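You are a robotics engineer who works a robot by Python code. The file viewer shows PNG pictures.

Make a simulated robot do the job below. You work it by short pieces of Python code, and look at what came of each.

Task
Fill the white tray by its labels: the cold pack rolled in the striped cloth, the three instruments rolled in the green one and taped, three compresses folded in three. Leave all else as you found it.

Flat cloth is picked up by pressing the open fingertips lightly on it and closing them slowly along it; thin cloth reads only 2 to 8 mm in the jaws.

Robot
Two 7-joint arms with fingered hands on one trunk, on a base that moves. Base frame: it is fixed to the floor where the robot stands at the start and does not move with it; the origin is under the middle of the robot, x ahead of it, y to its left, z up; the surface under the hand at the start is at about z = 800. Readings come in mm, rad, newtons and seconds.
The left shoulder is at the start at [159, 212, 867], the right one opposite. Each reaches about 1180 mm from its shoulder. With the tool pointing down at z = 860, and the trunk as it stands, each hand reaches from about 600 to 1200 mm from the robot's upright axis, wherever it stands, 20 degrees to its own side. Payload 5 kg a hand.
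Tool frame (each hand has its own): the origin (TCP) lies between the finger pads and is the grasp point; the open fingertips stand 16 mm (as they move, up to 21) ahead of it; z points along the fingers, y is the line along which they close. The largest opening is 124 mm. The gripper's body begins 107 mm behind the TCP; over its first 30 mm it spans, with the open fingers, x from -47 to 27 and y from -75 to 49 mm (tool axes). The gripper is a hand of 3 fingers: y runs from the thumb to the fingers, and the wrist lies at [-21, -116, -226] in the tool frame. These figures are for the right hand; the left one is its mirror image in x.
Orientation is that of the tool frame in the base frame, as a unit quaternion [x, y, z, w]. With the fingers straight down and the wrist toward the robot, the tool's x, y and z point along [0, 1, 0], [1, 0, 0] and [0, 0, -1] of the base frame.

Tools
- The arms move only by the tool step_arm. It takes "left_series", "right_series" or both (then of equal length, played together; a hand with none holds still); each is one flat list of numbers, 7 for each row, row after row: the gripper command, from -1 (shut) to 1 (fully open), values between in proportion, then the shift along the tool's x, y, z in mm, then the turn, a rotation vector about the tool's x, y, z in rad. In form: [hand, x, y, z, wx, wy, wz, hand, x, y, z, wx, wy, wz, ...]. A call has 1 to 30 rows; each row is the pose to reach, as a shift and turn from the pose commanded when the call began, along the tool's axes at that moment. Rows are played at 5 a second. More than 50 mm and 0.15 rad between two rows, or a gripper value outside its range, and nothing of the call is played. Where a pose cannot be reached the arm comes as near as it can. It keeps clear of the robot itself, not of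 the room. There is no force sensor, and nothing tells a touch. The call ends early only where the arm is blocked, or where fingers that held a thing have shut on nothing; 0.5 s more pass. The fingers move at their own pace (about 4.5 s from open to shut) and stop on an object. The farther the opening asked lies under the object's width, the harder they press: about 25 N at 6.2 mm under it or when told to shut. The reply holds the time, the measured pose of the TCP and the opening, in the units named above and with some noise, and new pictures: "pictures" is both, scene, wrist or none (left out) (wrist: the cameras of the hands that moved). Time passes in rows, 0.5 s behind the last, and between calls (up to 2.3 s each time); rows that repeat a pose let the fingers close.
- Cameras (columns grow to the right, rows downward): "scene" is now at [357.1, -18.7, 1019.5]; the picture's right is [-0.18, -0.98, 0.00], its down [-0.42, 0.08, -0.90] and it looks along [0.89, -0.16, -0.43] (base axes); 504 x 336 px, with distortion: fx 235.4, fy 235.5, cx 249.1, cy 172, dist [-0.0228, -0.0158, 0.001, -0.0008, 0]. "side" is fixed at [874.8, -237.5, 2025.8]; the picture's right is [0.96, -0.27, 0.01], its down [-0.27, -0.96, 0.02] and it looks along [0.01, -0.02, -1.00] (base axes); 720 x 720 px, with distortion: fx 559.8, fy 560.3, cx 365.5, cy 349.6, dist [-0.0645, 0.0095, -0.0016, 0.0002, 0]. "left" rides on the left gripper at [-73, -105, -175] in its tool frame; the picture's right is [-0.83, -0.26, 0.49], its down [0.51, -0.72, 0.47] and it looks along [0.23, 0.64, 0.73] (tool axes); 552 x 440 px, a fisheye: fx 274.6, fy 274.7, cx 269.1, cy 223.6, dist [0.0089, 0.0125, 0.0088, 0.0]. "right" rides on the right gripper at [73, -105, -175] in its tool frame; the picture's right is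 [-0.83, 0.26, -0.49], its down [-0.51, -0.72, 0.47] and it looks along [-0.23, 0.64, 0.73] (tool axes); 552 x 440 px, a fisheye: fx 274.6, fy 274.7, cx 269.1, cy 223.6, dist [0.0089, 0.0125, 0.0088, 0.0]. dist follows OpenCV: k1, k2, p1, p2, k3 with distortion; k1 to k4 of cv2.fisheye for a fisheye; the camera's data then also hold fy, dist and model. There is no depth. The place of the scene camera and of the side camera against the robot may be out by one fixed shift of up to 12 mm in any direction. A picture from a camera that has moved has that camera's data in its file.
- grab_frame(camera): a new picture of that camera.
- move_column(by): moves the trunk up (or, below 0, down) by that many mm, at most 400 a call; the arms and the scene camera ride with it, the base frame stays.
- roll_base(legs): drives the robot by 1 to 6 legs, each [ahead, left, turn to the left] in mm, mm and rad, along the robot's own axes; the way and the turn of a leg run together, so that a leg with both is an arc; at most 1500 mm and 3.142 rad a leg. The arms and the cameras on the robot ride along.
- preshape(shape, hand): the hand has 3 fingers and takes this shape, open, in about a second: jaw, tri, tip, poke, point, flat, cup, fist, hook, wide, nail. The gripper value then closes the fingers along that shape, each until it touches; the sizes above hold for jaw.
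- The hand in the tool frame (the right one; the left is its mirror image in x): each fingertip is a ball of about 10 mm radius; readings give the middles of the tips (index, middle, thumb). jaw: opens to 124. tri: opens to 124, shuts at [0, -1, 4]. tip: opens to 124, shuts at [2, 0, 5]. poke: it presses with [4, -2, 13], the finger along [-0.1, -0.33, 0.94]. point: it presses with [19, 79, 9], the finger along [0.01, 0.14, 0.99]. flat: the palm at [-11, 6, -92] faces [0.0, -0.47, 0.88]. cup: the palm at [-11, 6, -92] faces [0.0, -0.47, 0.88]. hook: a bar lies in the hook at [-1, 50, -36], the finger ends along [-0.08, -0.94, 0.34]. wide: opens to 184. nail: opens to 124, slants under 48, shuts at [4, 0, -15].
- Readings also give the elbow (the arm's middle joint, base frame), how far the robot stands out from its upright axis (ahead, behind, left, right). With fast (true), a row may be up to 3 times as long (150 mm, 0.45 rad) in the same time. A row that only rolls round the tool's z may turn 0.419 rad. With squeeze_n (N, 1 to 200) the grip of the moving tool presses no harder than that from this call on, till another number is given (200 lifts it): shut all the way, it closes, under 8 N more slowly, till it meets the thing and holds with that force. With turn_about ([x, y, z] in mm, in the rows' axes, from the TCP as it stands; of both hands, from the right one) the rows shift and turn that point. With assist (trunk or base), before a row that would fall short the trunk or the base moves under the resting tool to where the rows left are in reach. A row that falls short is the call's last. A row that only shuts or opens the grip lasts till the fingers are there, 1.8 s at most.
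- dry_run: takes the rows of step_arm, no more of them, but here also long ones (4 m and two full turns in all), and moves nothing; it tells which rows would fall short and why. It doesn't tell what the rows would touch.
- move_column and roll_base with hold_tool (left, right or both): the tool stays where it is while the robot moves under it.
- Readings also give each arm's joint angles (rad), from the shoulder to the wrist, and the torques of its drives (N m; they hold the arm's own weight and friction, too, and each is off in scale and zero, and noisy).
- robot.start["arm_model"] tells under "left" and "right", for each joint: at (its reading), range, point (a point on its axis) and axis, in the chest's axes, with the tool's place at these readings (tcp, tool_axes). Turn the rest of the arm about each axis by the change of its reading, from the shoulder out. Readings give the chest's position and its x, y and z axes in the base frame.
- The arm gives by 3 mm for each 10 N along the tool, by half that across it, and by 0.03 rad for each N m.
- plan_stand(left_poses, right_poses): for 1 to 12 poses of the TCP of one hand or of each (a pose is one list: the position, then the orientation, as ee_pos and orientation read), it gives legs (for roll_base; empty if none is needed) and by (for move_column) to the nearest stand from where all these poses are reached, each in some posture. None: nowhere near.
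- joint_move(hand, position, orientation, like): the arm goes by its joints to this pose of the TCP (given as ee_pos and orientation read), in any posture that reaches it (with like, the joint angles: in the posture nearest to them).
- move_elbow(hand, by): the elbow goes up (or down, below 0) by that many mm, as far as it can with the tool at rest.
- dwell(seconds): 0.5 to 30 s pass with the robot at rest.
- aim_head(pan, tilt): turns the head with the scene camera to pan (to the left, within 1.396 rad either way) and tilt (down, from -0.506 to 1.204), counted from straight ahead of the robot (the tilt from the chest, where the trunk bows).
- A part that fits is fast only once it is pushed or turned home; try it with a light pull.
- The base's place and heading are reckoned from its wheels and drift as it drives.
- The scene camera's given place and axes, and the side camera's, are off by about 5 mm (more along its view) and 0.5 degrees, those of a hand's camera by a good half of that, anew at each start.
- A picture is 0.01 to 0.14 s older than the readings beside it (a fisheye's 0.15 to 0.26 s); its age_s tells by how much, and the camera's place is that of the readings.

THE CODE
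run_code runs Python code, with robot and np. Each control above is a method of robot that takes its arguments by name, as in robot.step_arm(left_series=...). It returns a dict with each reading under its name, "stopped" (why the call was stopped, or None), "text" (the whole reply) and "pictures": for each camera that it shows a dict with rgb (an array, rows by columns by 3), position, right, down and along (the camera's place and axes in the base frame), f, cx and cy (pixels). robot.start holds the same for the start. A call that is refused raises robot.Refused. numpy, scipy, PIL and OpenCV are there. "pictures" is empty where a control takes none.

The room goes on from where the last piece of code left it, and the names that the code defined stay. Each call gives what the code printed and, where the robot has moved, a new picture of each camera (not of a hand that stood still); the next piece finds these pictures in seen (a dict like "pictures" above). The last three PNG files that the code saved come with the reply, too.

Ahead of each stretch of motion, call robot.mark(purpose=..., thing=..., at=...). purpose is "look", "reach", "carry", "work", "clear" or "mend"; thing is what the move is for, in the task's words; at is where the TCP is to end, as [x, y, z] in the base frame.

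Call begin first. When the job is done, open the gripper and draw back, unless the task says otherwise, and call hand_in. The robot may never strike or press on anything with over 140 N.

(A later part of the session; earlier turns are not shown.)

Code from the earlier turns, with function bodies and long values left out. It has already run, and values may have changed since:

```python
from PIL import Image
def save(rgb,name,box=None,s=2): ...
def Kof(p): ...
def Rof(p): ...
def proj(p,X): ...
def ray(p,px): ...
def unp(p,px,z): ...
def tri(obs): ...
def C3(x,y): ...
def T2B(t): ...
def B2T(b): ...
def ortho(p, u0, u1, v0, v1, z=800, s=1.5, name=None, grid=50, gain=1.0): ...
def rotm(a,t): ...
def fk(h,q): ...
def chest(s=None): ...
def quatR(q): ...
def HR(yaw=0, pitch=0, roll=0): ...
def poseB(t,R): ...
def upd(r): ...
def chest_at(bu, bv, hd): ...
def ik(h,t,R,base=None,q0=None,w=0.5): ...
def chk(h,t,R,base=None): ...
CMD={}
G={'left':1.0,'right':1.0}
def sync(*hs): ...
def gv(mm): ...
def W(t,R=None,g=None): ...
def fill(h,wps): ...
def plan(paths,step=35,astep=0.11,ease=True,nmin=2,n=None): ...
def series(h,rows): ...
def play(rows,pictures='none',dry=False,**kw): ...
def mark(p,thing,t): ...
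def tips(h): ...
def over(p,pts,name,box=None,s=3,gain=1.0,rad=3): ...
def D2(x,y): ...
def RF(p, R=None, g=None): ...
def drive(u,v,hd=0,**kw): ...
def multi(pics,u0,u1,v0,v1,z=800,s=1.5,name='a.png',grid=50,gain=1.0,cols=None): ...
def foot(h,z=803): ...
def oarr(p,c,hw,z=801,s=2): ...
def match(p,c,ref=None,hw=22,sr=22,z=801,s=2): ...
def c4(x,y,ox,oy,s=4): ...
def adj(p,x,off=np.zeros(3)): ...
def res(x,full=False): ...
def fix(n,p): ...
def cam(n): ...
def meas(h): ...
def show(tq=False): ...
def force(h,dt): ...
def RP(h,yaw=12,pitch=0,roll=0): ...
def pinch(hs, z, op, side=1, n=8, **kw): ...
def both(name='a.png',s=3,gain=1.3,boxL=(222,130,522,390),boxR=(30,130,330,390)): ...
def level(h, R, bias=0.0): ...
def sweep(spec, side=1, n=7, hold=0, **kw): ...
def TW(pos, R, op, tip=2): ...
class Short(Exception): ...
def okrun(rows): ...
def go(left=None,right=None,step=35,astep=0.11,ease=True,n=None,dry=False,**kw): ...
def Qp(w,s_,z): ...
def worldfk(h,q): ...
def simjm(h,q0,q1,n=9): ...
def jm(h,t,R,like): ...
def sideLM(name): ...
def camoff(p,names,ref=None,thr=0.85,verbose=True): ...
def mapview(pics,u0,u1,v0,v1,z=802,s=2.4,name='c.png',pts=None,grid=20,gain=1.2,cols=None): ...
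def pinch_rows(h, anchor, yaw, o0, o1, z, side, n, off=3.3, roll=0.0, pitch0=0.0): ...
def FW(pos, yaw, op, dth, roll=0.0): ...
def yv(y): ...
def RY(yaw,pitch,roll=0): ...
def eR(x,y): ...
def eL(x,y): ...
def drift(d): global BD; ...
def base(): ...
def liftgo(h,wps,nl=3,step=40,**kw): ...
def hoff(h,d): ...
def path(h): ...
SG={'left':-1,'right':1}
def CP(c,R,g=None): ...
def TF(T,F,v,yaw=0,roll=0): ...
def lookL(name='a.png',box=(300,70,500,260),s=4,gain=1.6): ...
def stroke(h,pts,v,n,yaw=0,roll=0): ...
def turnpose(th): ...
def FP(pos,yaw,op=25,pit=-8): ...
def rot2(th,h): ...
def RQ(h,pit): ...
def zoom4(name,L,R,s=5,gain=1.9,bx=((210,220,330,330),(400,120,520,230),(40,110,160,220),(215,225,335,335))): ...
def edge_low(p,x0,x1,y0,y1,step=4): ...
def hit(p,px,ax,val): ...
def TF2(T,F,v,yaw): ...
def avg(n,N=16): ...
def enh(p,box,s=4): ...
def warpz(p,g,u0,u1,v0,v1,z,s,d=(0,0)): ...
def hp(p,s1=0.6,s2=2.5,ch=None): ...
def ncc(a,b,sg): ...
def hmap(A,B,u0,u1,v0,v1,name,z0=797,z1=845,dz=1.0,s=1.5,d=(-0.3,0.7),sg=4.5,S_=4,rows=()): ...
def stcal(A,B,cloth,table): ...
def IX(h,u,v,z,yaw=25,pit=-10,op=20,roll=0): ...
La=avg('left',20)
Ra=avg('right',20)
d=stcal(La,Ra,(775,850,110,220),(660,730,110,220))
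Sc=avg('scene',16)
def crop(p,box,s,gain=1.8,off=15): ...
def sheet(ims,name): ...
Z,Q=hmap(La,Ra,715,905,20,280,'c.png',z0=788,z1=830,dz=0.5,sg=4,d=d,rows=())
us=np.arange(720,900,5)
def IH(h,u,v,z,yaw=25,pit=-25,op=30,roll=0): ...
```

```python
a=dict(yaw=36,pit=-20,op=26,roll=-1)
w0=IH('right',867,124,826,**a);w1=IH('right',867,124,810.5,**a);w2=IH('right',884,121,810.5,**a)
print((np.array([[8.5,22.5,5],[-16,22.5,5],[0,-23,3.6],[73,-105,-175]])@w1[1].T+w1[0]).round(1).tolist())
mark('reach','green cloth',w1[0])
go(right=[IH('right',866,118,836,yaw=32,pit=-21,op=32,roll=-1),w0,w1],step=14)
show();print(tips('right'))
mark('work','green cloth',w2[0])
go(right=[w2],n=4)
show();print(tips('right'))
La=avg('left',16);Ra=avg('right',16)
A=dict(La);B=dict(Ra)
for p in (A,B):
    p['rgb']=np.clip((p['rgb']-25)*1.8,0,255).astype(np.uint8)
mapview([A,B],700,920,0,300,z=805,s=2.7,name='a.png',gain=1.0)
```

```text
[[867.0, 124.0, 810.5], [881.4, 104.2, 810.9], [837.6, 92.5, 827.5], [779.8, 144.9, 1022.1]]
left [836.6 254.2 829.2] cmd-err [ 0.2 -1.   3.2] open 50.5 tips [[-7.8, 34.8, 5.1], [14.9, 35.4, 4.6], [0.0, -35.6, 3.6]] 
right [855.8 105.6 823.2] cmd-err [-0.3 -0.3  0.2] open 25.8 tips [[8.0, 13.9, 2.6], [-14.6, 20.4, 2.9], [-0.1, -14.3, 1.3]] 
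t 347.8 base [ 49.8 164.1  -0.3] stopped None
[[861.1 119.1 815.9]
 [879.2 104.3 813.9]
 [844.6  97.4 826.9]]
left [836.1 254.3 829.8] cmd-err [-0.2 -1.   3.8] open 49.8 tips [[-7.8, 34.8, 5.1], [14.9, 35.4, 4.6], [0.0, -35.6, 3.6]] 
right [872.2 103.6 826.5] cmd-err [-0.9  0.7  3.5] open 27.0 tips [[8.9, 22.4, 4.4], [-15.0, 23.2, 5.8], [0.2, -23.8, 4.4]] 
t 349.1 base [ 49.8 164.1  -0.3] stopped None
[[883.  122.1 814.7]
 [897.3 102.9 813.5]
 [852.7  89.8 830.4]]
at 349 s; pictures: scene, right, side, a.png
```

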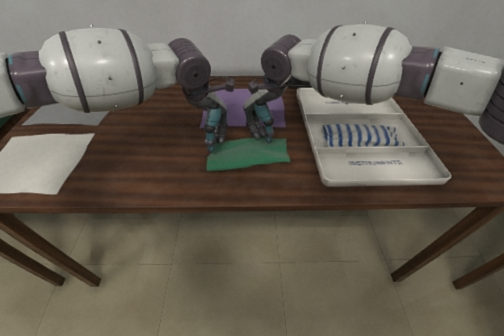

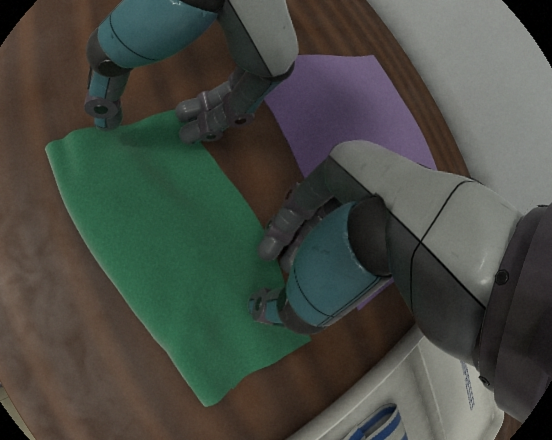

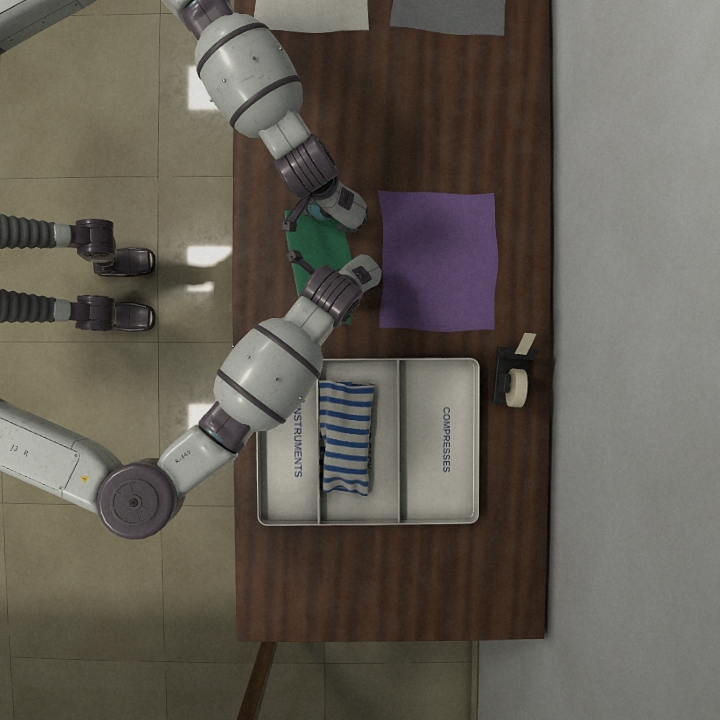

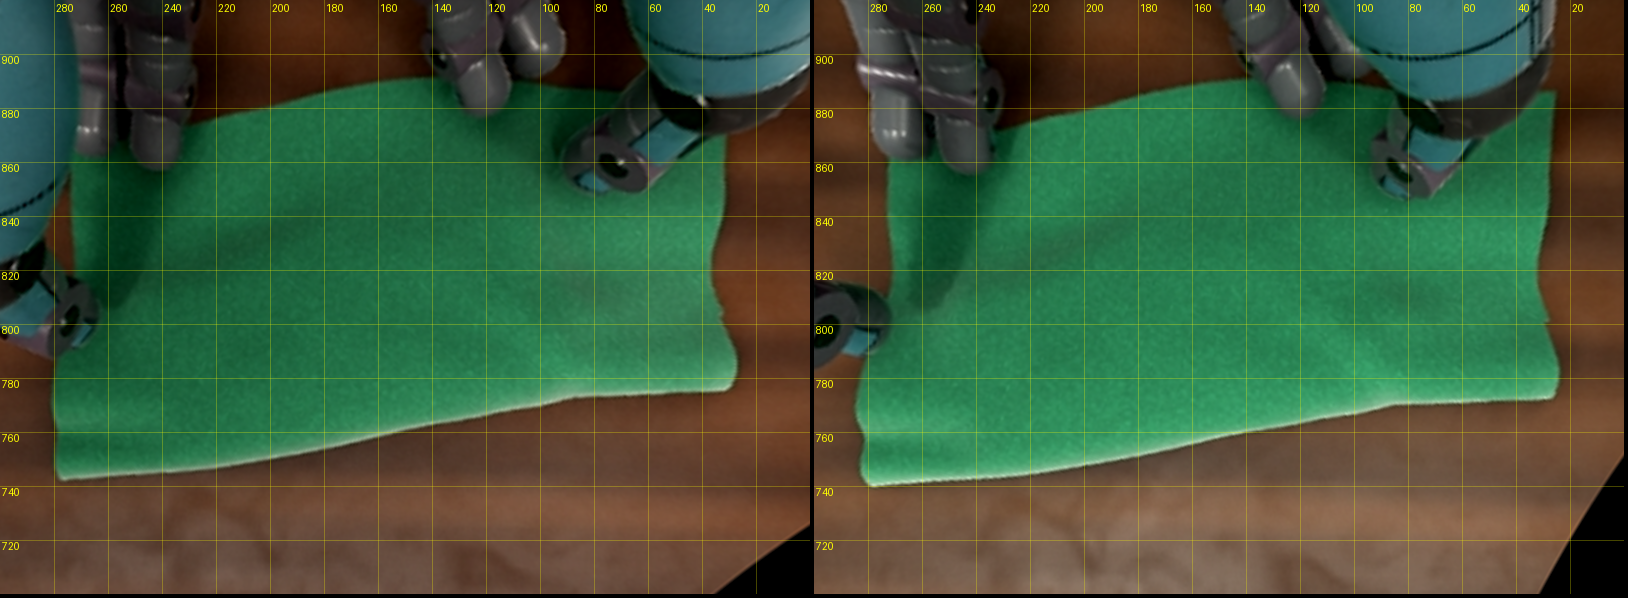

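```python
d=stcal(La,Ra,(780,860,110,220),(660,730,110,220))
Z,Q=hmap(La,Ra,725,905,30,280,'c.png',z0=792,z1=830,dz=0.5,sg=4,d=d,rows=())
us=np.arange(740,900,5);print('u  ',' '.join('%3d'%u for u in us))
for v in (260,240,220,200,180,160,140,120,110,100,90,80,70,60,50):
    print('%3d'%v,' '.join(('%3d'%round(Z[int((905-u)*1.5),int((280-v)*1.5)]-799) if Q[int((905-u)*1.5),int((280-v)*1.5)]>.45 else '  .') for u in us))
```

```text
du (np.float32(0.75380176), np.float64(-2.0)) dv (np.float32(0.8574222), np.float64(-0.75))
u   730 735 740 745 750 755 760 765 770 775 780 785 790 795 800 805 810 815 820 825 830 835 840 845 850 855 860 865 870 875 880 885 890 895 900
u   740 745 750 755 760 765 770 775 780 785 790 795 800 805 810 815 820 825 830 835 840 845 850 855 860 865 870 875 880 885 890 895
260   4   6  18  19  19  20  22  22  21  18  16  14  13  10   8   6   5   4   4   2   2   2   3   .   .  19  18  20  22  20  16   .
240   6  14  18  19  20  20  20  20  20  18  18  16  16  14  12  10   7   6   4   2   1   1   2  12  13  16  20  22   .   .   .  30
220   2  12  19  20  21  21  21  20  20  20  18  17  16  16  14  12  10   8   4   2   2   2   2   2   2   2  18  13   8   5  20   .
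200   2   5  22  20  20  20  21  20  20  20  18  18  16  16  14  12  11  10   8   6   3   2   1   1   2  30  30  24  18  11   0  -6
180  -1   0  -2  16  19  20  20  20  20  19  18  18  16  16  14  14  12  11   9   8   6   4   2   0   0   0   0  27  22  21  12   4
160   2   0  -4  -4  -7  16  18  19  19  18  18  18  16  16  15  14  12  12  10   8   7   6   4   3   0  -1  -2  30  30  25  16   8
140   2   2  -7  -7  -5  16  16  17  18  17  16  16  14  14  13  12  12  11  10   8   8   6   4   2   2   0  -2   .  -2  -4  -6   .
120   2   6  26  -6   0  -4  13  16  16  16  16  14  14  13  12  12  10  10   8   8   6   6   4   4   2   0  -2  20  13  10  10  10
110  -2   1  10  -7  -7  26  14  14  15  15  15  14  14  14  12  11  10   8   8   8   7   6   4   4   2   .   .   1   8   .   6   7
100  12   8  24  -7  -6   4   4   9  13  14  14  14  14  12  11   9   8   8   7   6   6   5   4   .   .   .   .   .   .   .   .  12
 90   4   4   2   0  -7  -6  30  30  30  13  13  12  12  10   8   6   4   4   3   2   2   0   .   .   .   .   .   .   .   .   .   .
 80   2   4  -4  -4  -7  16  30  30  30  11  10   9   8   7   4   2   1   0   0   0   0   .   .   .   .   .   .   .   .   .   .   .
 70  -4   .   .  -7  -7  25  28  30  28   8   8   6   5   4   1   0  -2  -2  -2  -2  -2   .   .   .   .   .   .   .   .   .   .   .
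 60  30   .   .   .  -7  12  30  30  30  30   6   4   2   0   0  -2  -4  -6  -6  -5  -4  -4   .   .   .   .  25  21   .   .   .   .
 50  30  30   .   .  -7  -2  24  23  21   .   3   1  -1  -3  -5  -6  -7  -7  -7  -7  -6  -6  -4   .   .   .   .   .   .   .   .   .
at 349 s; pictures: c.png
```

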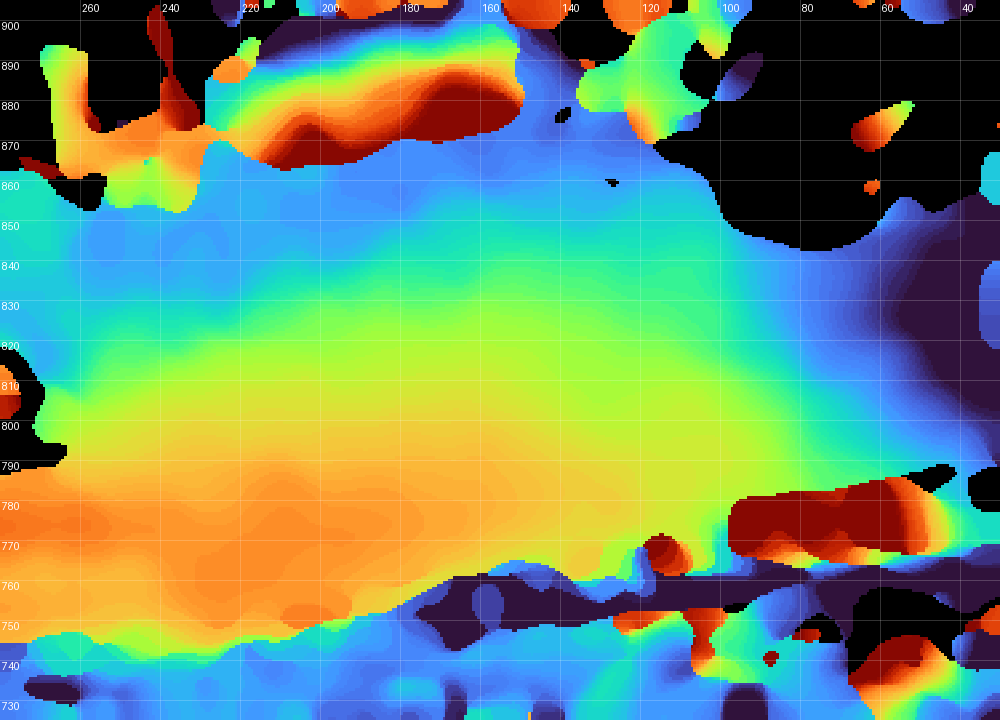

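```python
a=dict(yaw=33,pit=-14,op=50,roll=0)
def up(h,dz):
    p,R_=CMD[h];return W(p+[0,0,dz],R_,G[h])
wl=[up('left',18),IH('left',830,218,842,**a),IH('left',815,214,834,**a),IH('left',812,214,821,**a)]
wr=[up('right',18),IH('right',852,124,842,**a),IH('right',838,124,835,**a),IH('right',835,124,822.5,**a)]
for h,w in(('left',wl[-1]),('right',wr[-1])):
    s=SG[h];print((np.array([[8.5*s,34.5,5],[-16*s,34.5,5],[0,-35,3.6],[73*s,-105,-175]])@w[1].T+w[0]).round(1).tolist())
mark('reach','green cloth',wr[-1][0])
go(left=wl,right=wr,step=13)
show();print(tips('left'),tips('right'))
```

```text
[[812.0, 214.0, 821.0], [825.3, 234.5, 821.0], [760.4, 257.7, 839.2], [699.9, 209.9, 1029.4]]
[[835.0, 124.0, 822.5], [848.3, 103.5, 822.5], [783.4, 80.3, 840.7], [722.9, 128.1, 1030.9]]
left [789.7 238.4 834.8] cmd-err [ 0.1 -0.3  0.6] open 50.2 tips [[-7.8, 34.8, 5.1], [14.9, 35.4, 4.6], [0.0, -35.6, 3.6]] 
right [812.2  99.2 835.5] cmd-err [-0.3 -0.1 -0.2] open 47.9 tips [[9.4, 35.8, 5.3], [-17.0, 34.3, 5.6], [0.3, -35.3, 3.4]] 
t 351.4 base [ 49.9 164.1  -0.3] stopped None
[[812.7 214.1 821.3]
 [825.6 232.8 821.7]
 [760.  257.7 840.1]] [[835.2 125.3 821.7]
 [848.3 102.3 821.8]
 [782.6  80.4 840.8]]
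at 351 s; pictures: scene, right, left, side
```

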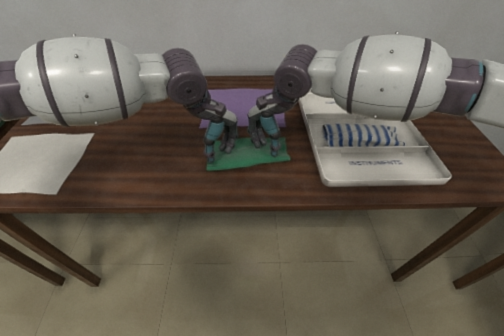

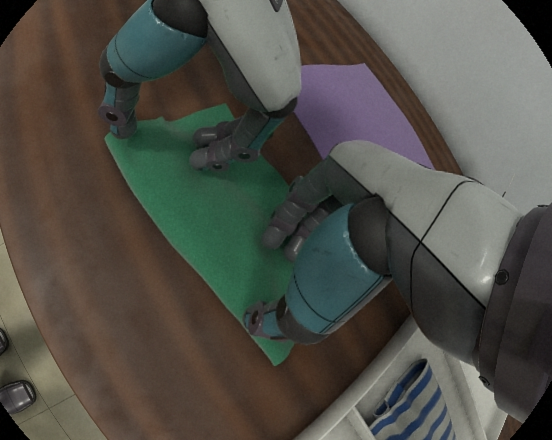

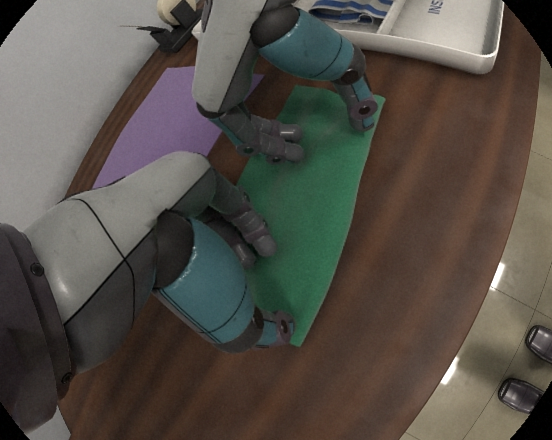

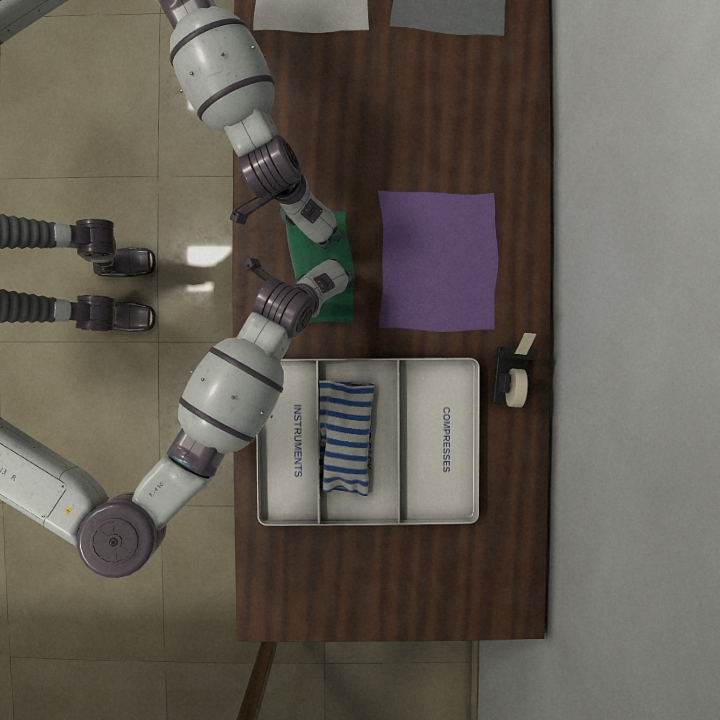

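```python
La=avg('left',20);Ra=avg('right',20)
sheet([crop(La,(220,70,400,360),3.6,2.0),crop(Ra,(90,90,320,380),3.6,2.2)],'a.png')
d=stcal(La,Ra,(770,800,130,210),(660,730,110,220))
Z,Q=hmap(La,Ra,725,905,70,270,'c.png',z0=792,z1=830,dz=0.5,sg=3.5,d=d,rows=())
us=np.arange(740,900,5);print('u  ',' '.join('%3d'%u for u in us))
for v in (240,220,200,190,180,170,160,150,140,120,110,100):
    print('%3d'%v,' '.join(('%3d'%round(Z[int((905-u)*1.5),int((270-v)*1.5)]-799) if Q[int((905-u)*1.5),int((270-v)*1.5)]>.45 else '  .') for u in us))
```

```text
du (np.float32(0.786522), np.float64(-1.5)) dv (np.float32(0.79975545), np.float64(-0.75))
u   730 735 740 745 750 755 760 765 770 775 780 785 790 795 800 805 810 815 820 825 830 835 840 845 850 855 860 865 870 875 880 885 890 895 900
u   740 745 750 755 760 765 770 775 780 785 790 795 800 805 810 815 820 825 830 835 840 845 850 855 860 865 870 875 880 885 890 895
240   6   4   4  -1  17  16  17  18  18  17  17  16   .  12  10   .   .   .   .   .   .   .   .   .   .   .   .   .   .   .  10   8
220  11   4   4  -1  -6  20  20  19  18  18  17  16  14  20  22  22   7   2   .   .   .  -6   .   .   .   .   .   7   .   .   .   .
200   3   4   5  13  18  18  19  20  19  18  18  17   .   .  18  16  11   .   .   .   .   .   .   .   .   .   .   .   .   .   .  26
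190  -2  10   8   2  16  18  19  19  19  18  18  16  15  14  12  11   9   7   2  -2  -4  -7   .   .   .   .   .   .   .   0  -7   .
180  -1   0   9   6   2  18  19  19  18  18  18  17  16  14  14  13   .   .   .   6   .   .   2   0   .   .   .   .   .   .   .   .
170   0   7  10  10  12  -4  18  18  18  18  18  17  16  15  14  12  11  10   .   .   .   2   2   0  -2  -2   .   .   .  20  14  -5
160  -2  -1  18   1   1  -7  17  18  19  18  18  17  16  15  13  12  11  10  10   8   5   3   1   0   .   .   .  20  13   8   0  -4
150   1   1  30  30  16  13  -7  17  18  18  17  16  16  14  13  12  11  10  10   9   7   4   0   .   .   .   .   .   .   .   .   .
140  -2   5   4  30  30  12  -7  -7  16  17  16  16  16  14  12  12  11   .   .   .   .   .   .   .   .   .   .   .   .   .   .   .
120   0  -2  -4  -4  16  12  10  14  16  16  16  16  15  14  14  13  29  25  22  21  21   6   0  -4   .   .  -5  -7   .   .   .   .
110  -1   0  -2  -6  -6   0   3  12  14  16  16  16  16  16  16  15   .   .   .  20  20  20   .   .   .   .   .   .  -6   .   .   .
100   8   6  -4  -6   0   6   4   5  14  15  16  16  16  16  15  14   .   .   .   .  17  14   4   .   .   .  23  22  -7  16  12   7
at 351 s; pictures: a.png, c.png
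```

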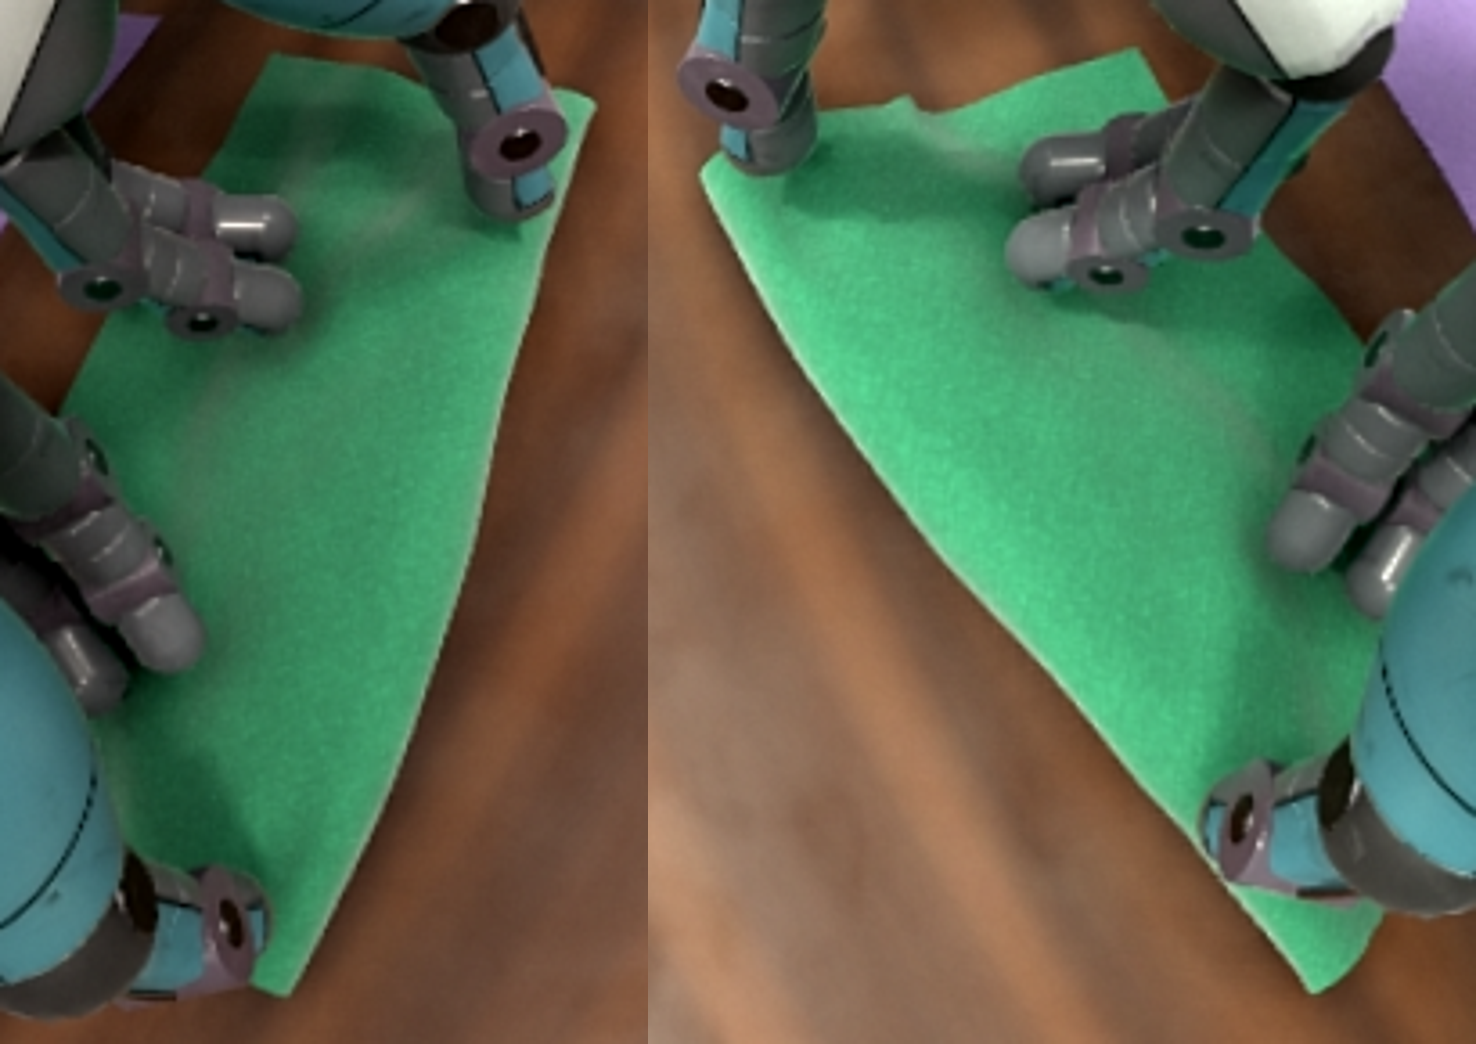

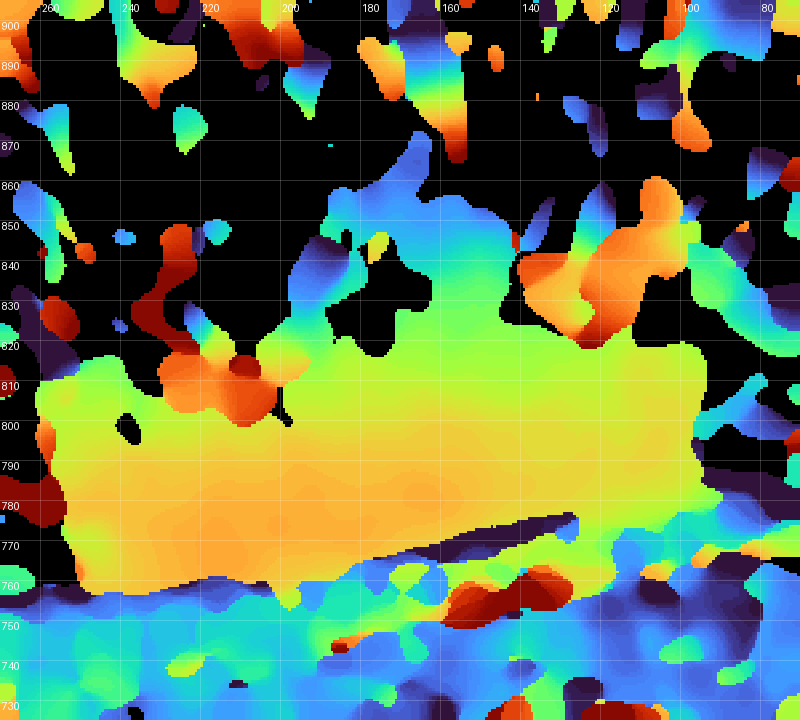

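```python
wl=[IH('left',806,214,820.5,**a),IH('left',785,214,821,**a),IH('left',766,214,822.5,**a)]
wr=[IH('right',828,124,821.5,**a),IH('right',804,124,822,**a),IH('right',782,124,823.5,**a)]
mark('work','green cloth',wr[-1][0])
go(left=wl,right=wr,step=9)
show();print(tips('left'),tips('right'))
La=avg('left',12);Ra=avg('right',12)
A=dict(La);B=dict(Ra)
for p in (A,B):
    p['rgb']=np.clip((p['rgb']-25)*1.8,0,255).astype(np.uint8)
mapview([A,B],660,900,0,310,z=808,s=2.6,name='a.png',gain=1.0)
```

```text
left [743.4 238.2 837.2] cmd-err [-0.1 -0.5  1.5] open 50.2 tips [[-7.8, 34.8, 5.1], [14.9, 35.4, 4.6], [0.0, -35.6, 3.6]] 
right [758.7  98.8 836.6] cmd-err [-0.9 -0.5 -0.1] open 48.3 tips [[9.4, 35.8, 5.3], [-17.0, 34.3, 5.6], [0.3, -35.3, 3.4]] 
t 353.5 base [ 49.9 164.1  -0.3] stopped None
[[766.5 214.  823.9]
 [779.5 232.6 824.3]
 [713.7 257.5 842.3]] [[781.7 124.8 822.8]
 [794.7 101.8 822.9]
 [729.1  80.  841.9]]
at 354 s; pictures: scene, right, left, side, a.png
```

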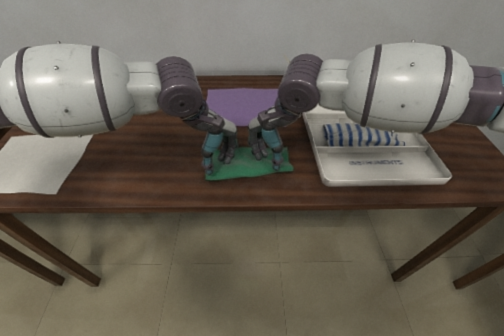

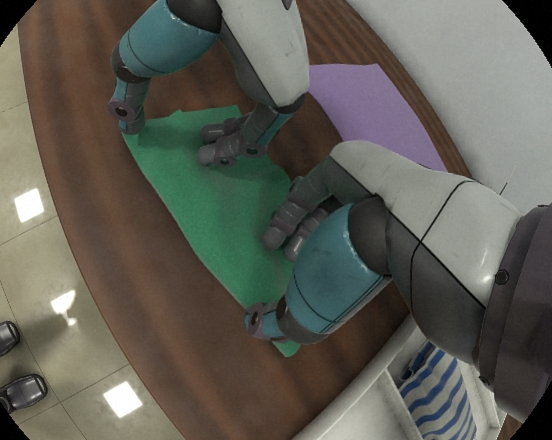

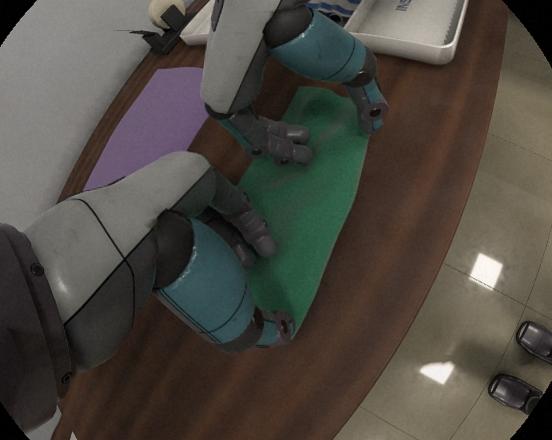

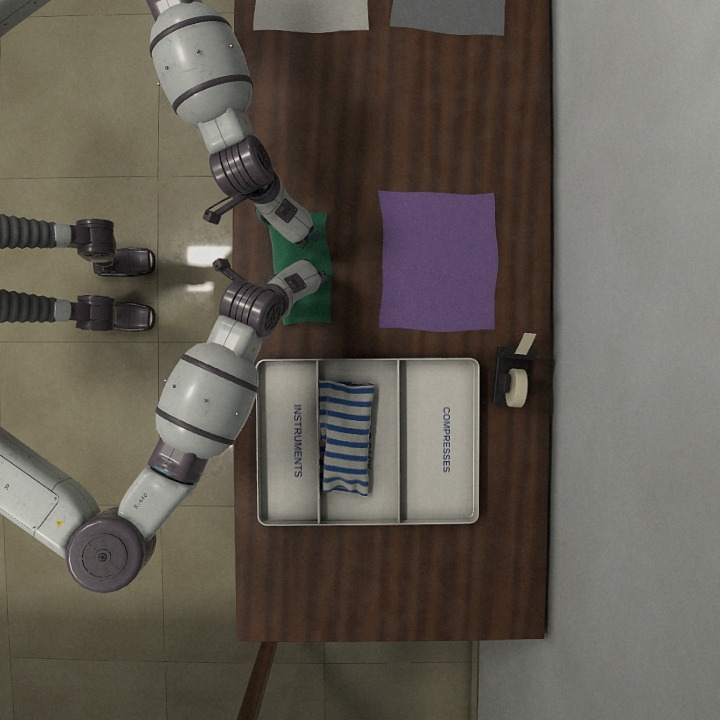

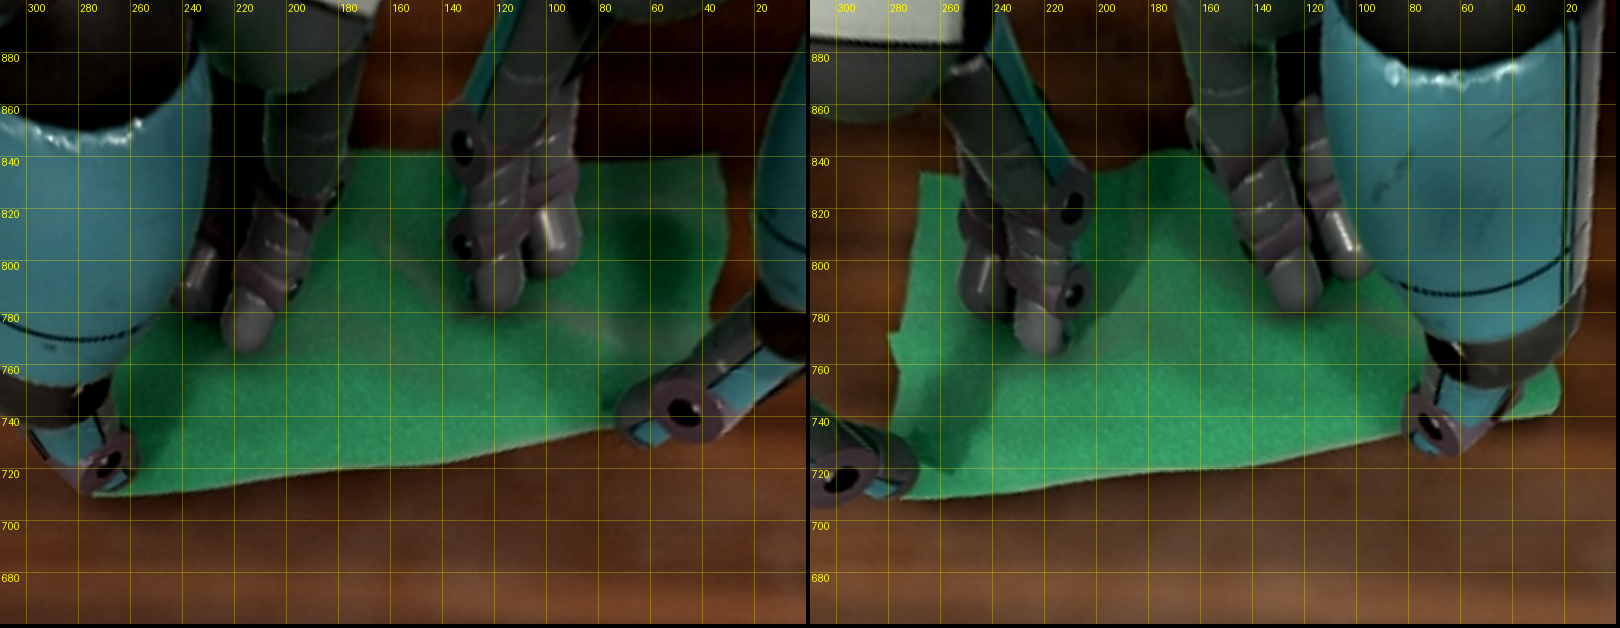

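```python
wl=[IH('left',769,214,814,**a)]
wr=[IH('right',785,124,815,**a)]
mark('work','green cloth',wr[-1][0])
go(left=wl,right=wr,n=3)
show();print(tips('left'),tips('right'))
```

```text
left [746.5 238.5 828. ] cmd-err [-0.1 -0.2  0.8] open 50.5 tips [[-8.3, 33.4, 5.1], [14.9, 35.4, 4.6], [0.0, -35.6, 3.6]] 
right [762.4  98.9 828.6] cmd-err [-0.2 -0.4  0.4] open 49.8 tips [[9.1, 32.6, 5.3], [-17.0, 34.3, 5.6], [0.3, -35.3, 3.4]] 
t 355.3 base [ 49.8 164.1  -0.3] stopped None
[[768.1 214.6 814.9]
 [782.4 233.  814.9]
 [716.8 257.8 833.2]] [[783.  123.  815.6]
 [798.4 101.9 814.9]
 [732.8  80.1 833.9]]
at 356 s; pictures: scene, right, left, side
```

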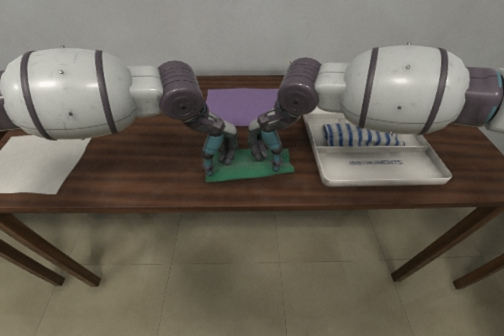

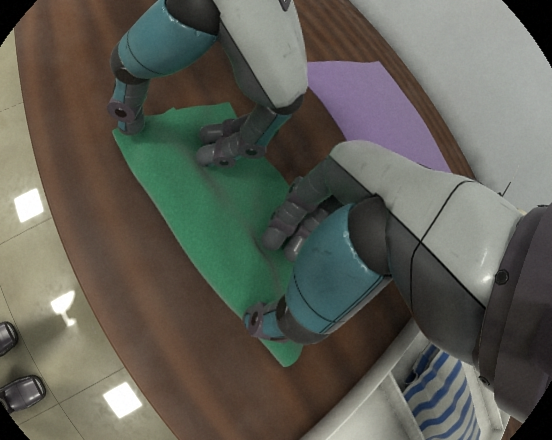

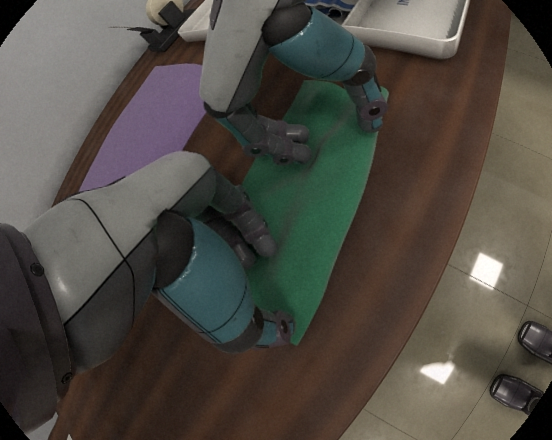

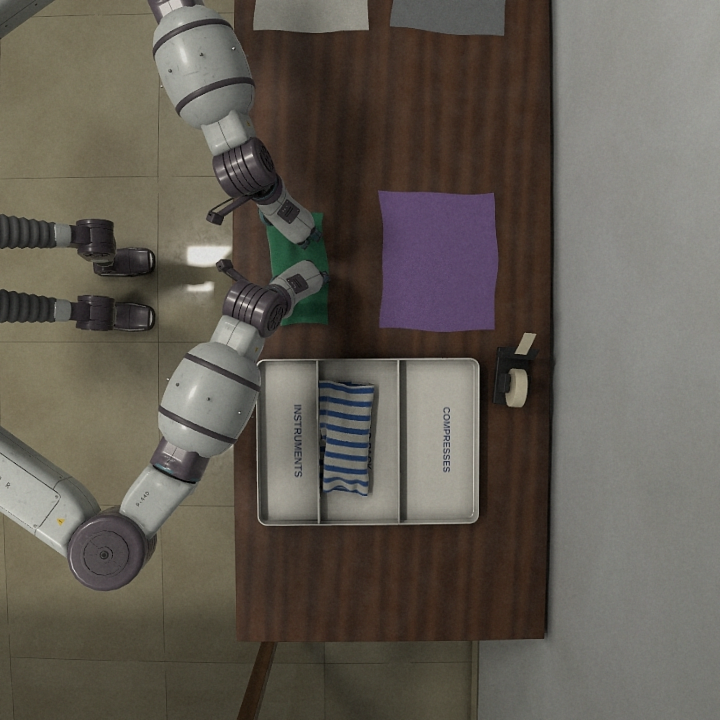

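```python
La=avg('left',20);Ra=avg('right',20)
d=stcal(La,Ra,(725,760,130,210),(645,690,110,220))
Z,Q=hmap(La,Ra,685,845,70,270,'c.png',z0=792,z1=832,dz=0.5,sg=3,d=d,rows=())
us=np.arange(700,840,5);print('u  ',' '.join('%3d'%u for u in us))
for v in (240,220,200,190,180,170,160,150,140,120,110,100):
    print('%3d'%v,' '.join(('%3d'%round(Z[int((845-u)*1.5),int((270-v)*1.5)]-799) if Q[int((845-u)*1.5),int((270-v)*1.5)]>.4 else '  .') for u in us))
A=dict(La);B=dict(Ra)
for p in (A,B):
    p['rgb']=np.clip((p['rgb']-25)*1.9,0,255).astype(np.uint8)
mapview([A,B],680,860,0,310,z=805,s=2.6,name='a.png',gain=1.0)
sheet([crop(La,(220,70,400,360),3.6,2.0),crop(Ra,(90,90,320,380),3.6,2.2)],'b.png')
```

```text
du (np.float32(0.7743131), np.float64(-1.5)) dv (np.float32(0.8881814), np.float64(0.5))
u   690 695 700 705 710 715 720 725 730 735 740 745 750 755 760 765 770 775 780 785 790 795 800 805 810 815 820 825 830 835 840
u   700 705 710 715 720 725 730 735 740 745 750 755 760 765 770 775 780 785 790 795 800 805 810 815 820 825 830 835
240  12   8  11  -7  16  18  18  18  17  16  14  12   .   8   8   6  -6  32  32   .   .  -6  28   .   .   .   .   .
220  24  12   2  -4  18  18  18  18  18  17  16  14   4  14  15   2  -2  -7   .   2   0   .   .   .   .   .  32  14
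200  32  20  14  16  18  19  19  18  18  18  18  16  12   6  -5  26   .   .   3  32   .   .   .   .  -2   .  32  29
190   2  23   8  15  18  19  19  18  18  18  18  17  16   .   4   2   0  32   .  -7   .   .   .   6   .   .   .   .
180   0  21  10  15  17  18  18  18  18  18  18  18  14  12   .   .   4   3   3   2   3   3  32   .   .   .   .   .
170   0  21  13  14  15  17  18  18  18  18  18  18  16  -7   .   7   5   4   4   4   4   2   1   0  28  21  32  30
160  32  20  16  14  15  17  18  18  18  18  18  16  15  14  10   9   8   6   .   .   .   2   0  27  20  16   8   0
150   0  30  16  14  13  16  18  18  18  18  17  16  14  13  12   8   .   .   .  14  18   .  26  24  20   .   .   .
140  -1  -2  19   8  13  15  18  18  18  18  16  15  14  13  12   0   .   2   0   0   .   .   .   .   .   .   .  17
120  -4   0  32  32  -3  -6  16  17  17  16  16  14  14  13  10   0  -6  14  12   0  -4  -7   .   .   .   .   .   .
110   .   .  32  32  -4  -6  16  16  16  16  16  15  15  14  13  12  -1  13  14  14   .   .  22  18   .  -4   .   .
100   .   .  32  24  -4  -6  -7  16  16  16  16  15  15  15  12   8   6  22  19   6  32   .   .   .  16  14   .   3
at 356 s; pictures: c.png, a.png, b.png
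```

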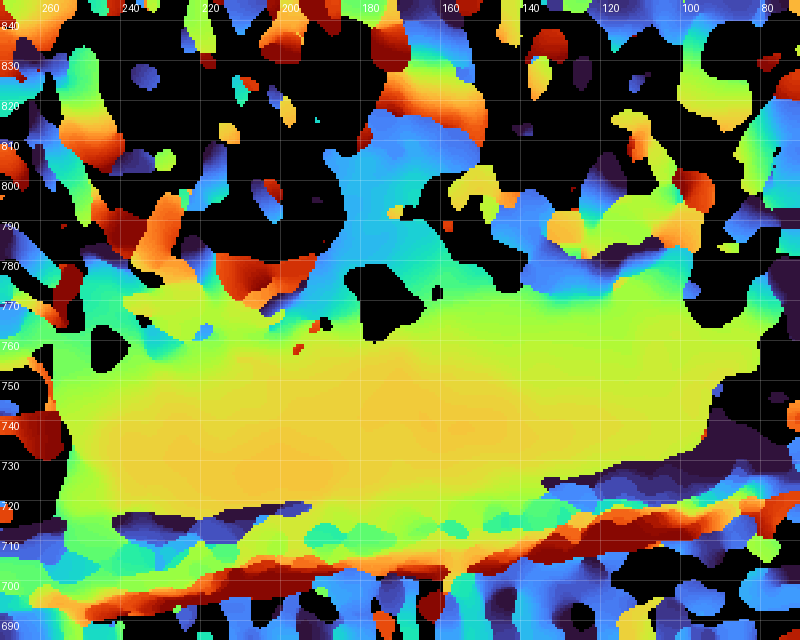

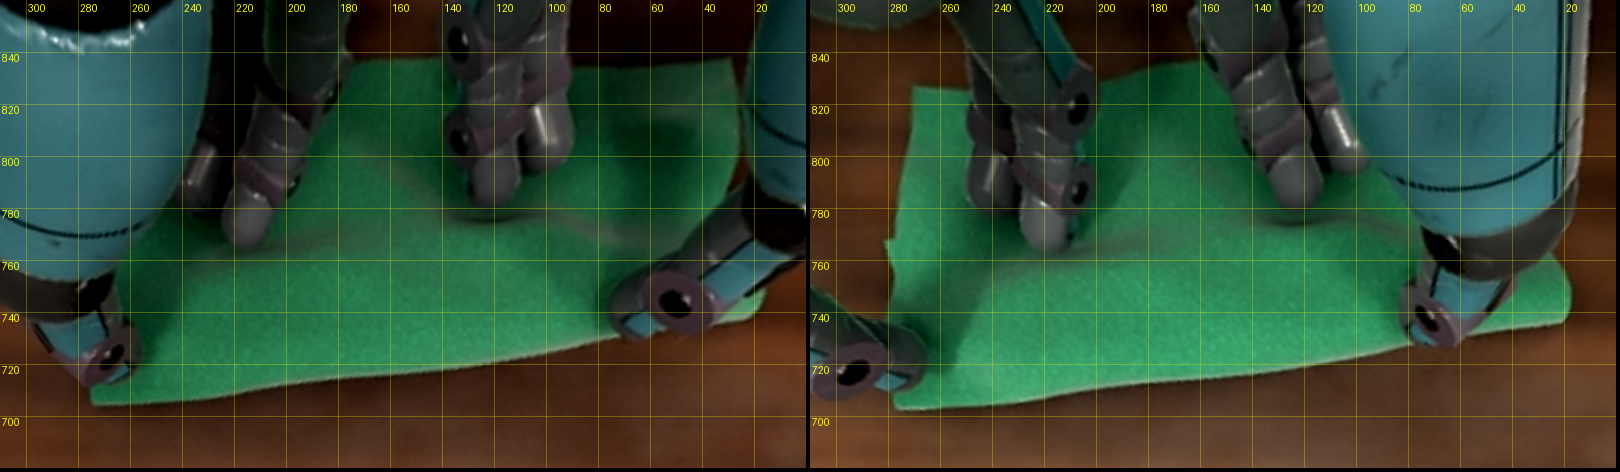

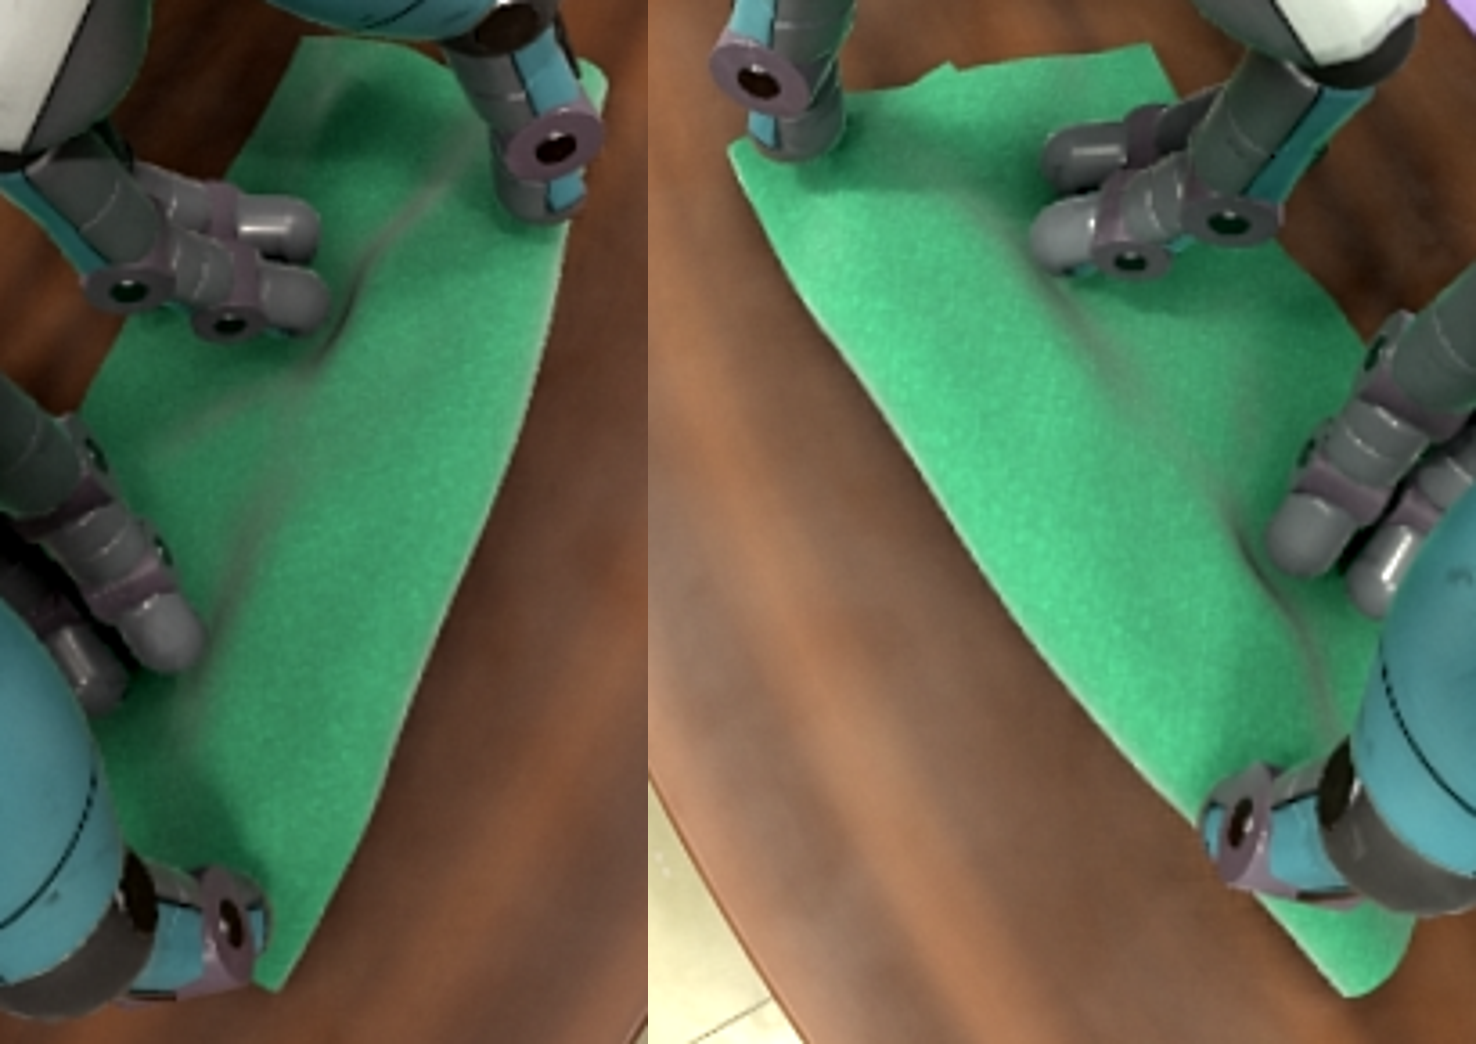

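```python
wl=[IH('left',772,214,830,**a),IH('left',760,240,841,**a),IH('left',738,261,832,**a),IH('left',736,262,812.5,**a)]
wr=[IH('right',788,124,830,**a),IH('right',774,96,842,**a),IH('right',752,73,834,**a),IH('right',750,72,814,**a)]
mark('reach','green cloth',wr[-1][0])
go(left=wl,right=wr,step=15)
show();print(tips('left'),tips('right'))
La=avg('left',8);Ra=avg('right',8)
A=dict(La);B=dict(Ra)
for p in (A,B):
    p['rgb']=np.clip((p['rgb']-25)*1.9,0,255).astype(np.uint8)
mapview([A,B],680,860,0,310,z=805,s=2.6,name='a.png',gain=1.0)
```

```text
left [713.8 286.6 827.5] cmd-err [ 0.3 -0.1  1.8] open 50.5 tips [[-8.3, 33.4, 5.1], [14.9, 35.4, 4.6], [0.0, -35.6, 3.6]] 
right [727.3  47.3 828.8] cmd-err [-0.3  0.   1.6] open 49.4 tips [[8.6, 34.1, 4.8], [-17.0, 34.3, 5.6], [0.3, -35.3, 3.4]] 
t 357.8 base [ 49.8 164.1  -0.3] stopped None
[[735.5 262.6 814.5]
 [749.9 281.  814.6]
 [684.1 305.8 832.6]] [[749.5  71.9 816. ]
 [763.4  50.4 815.3]
 [697.7  28.5 834. ]]
at 358 s; pictures: scene, right, left, side, a.png
```

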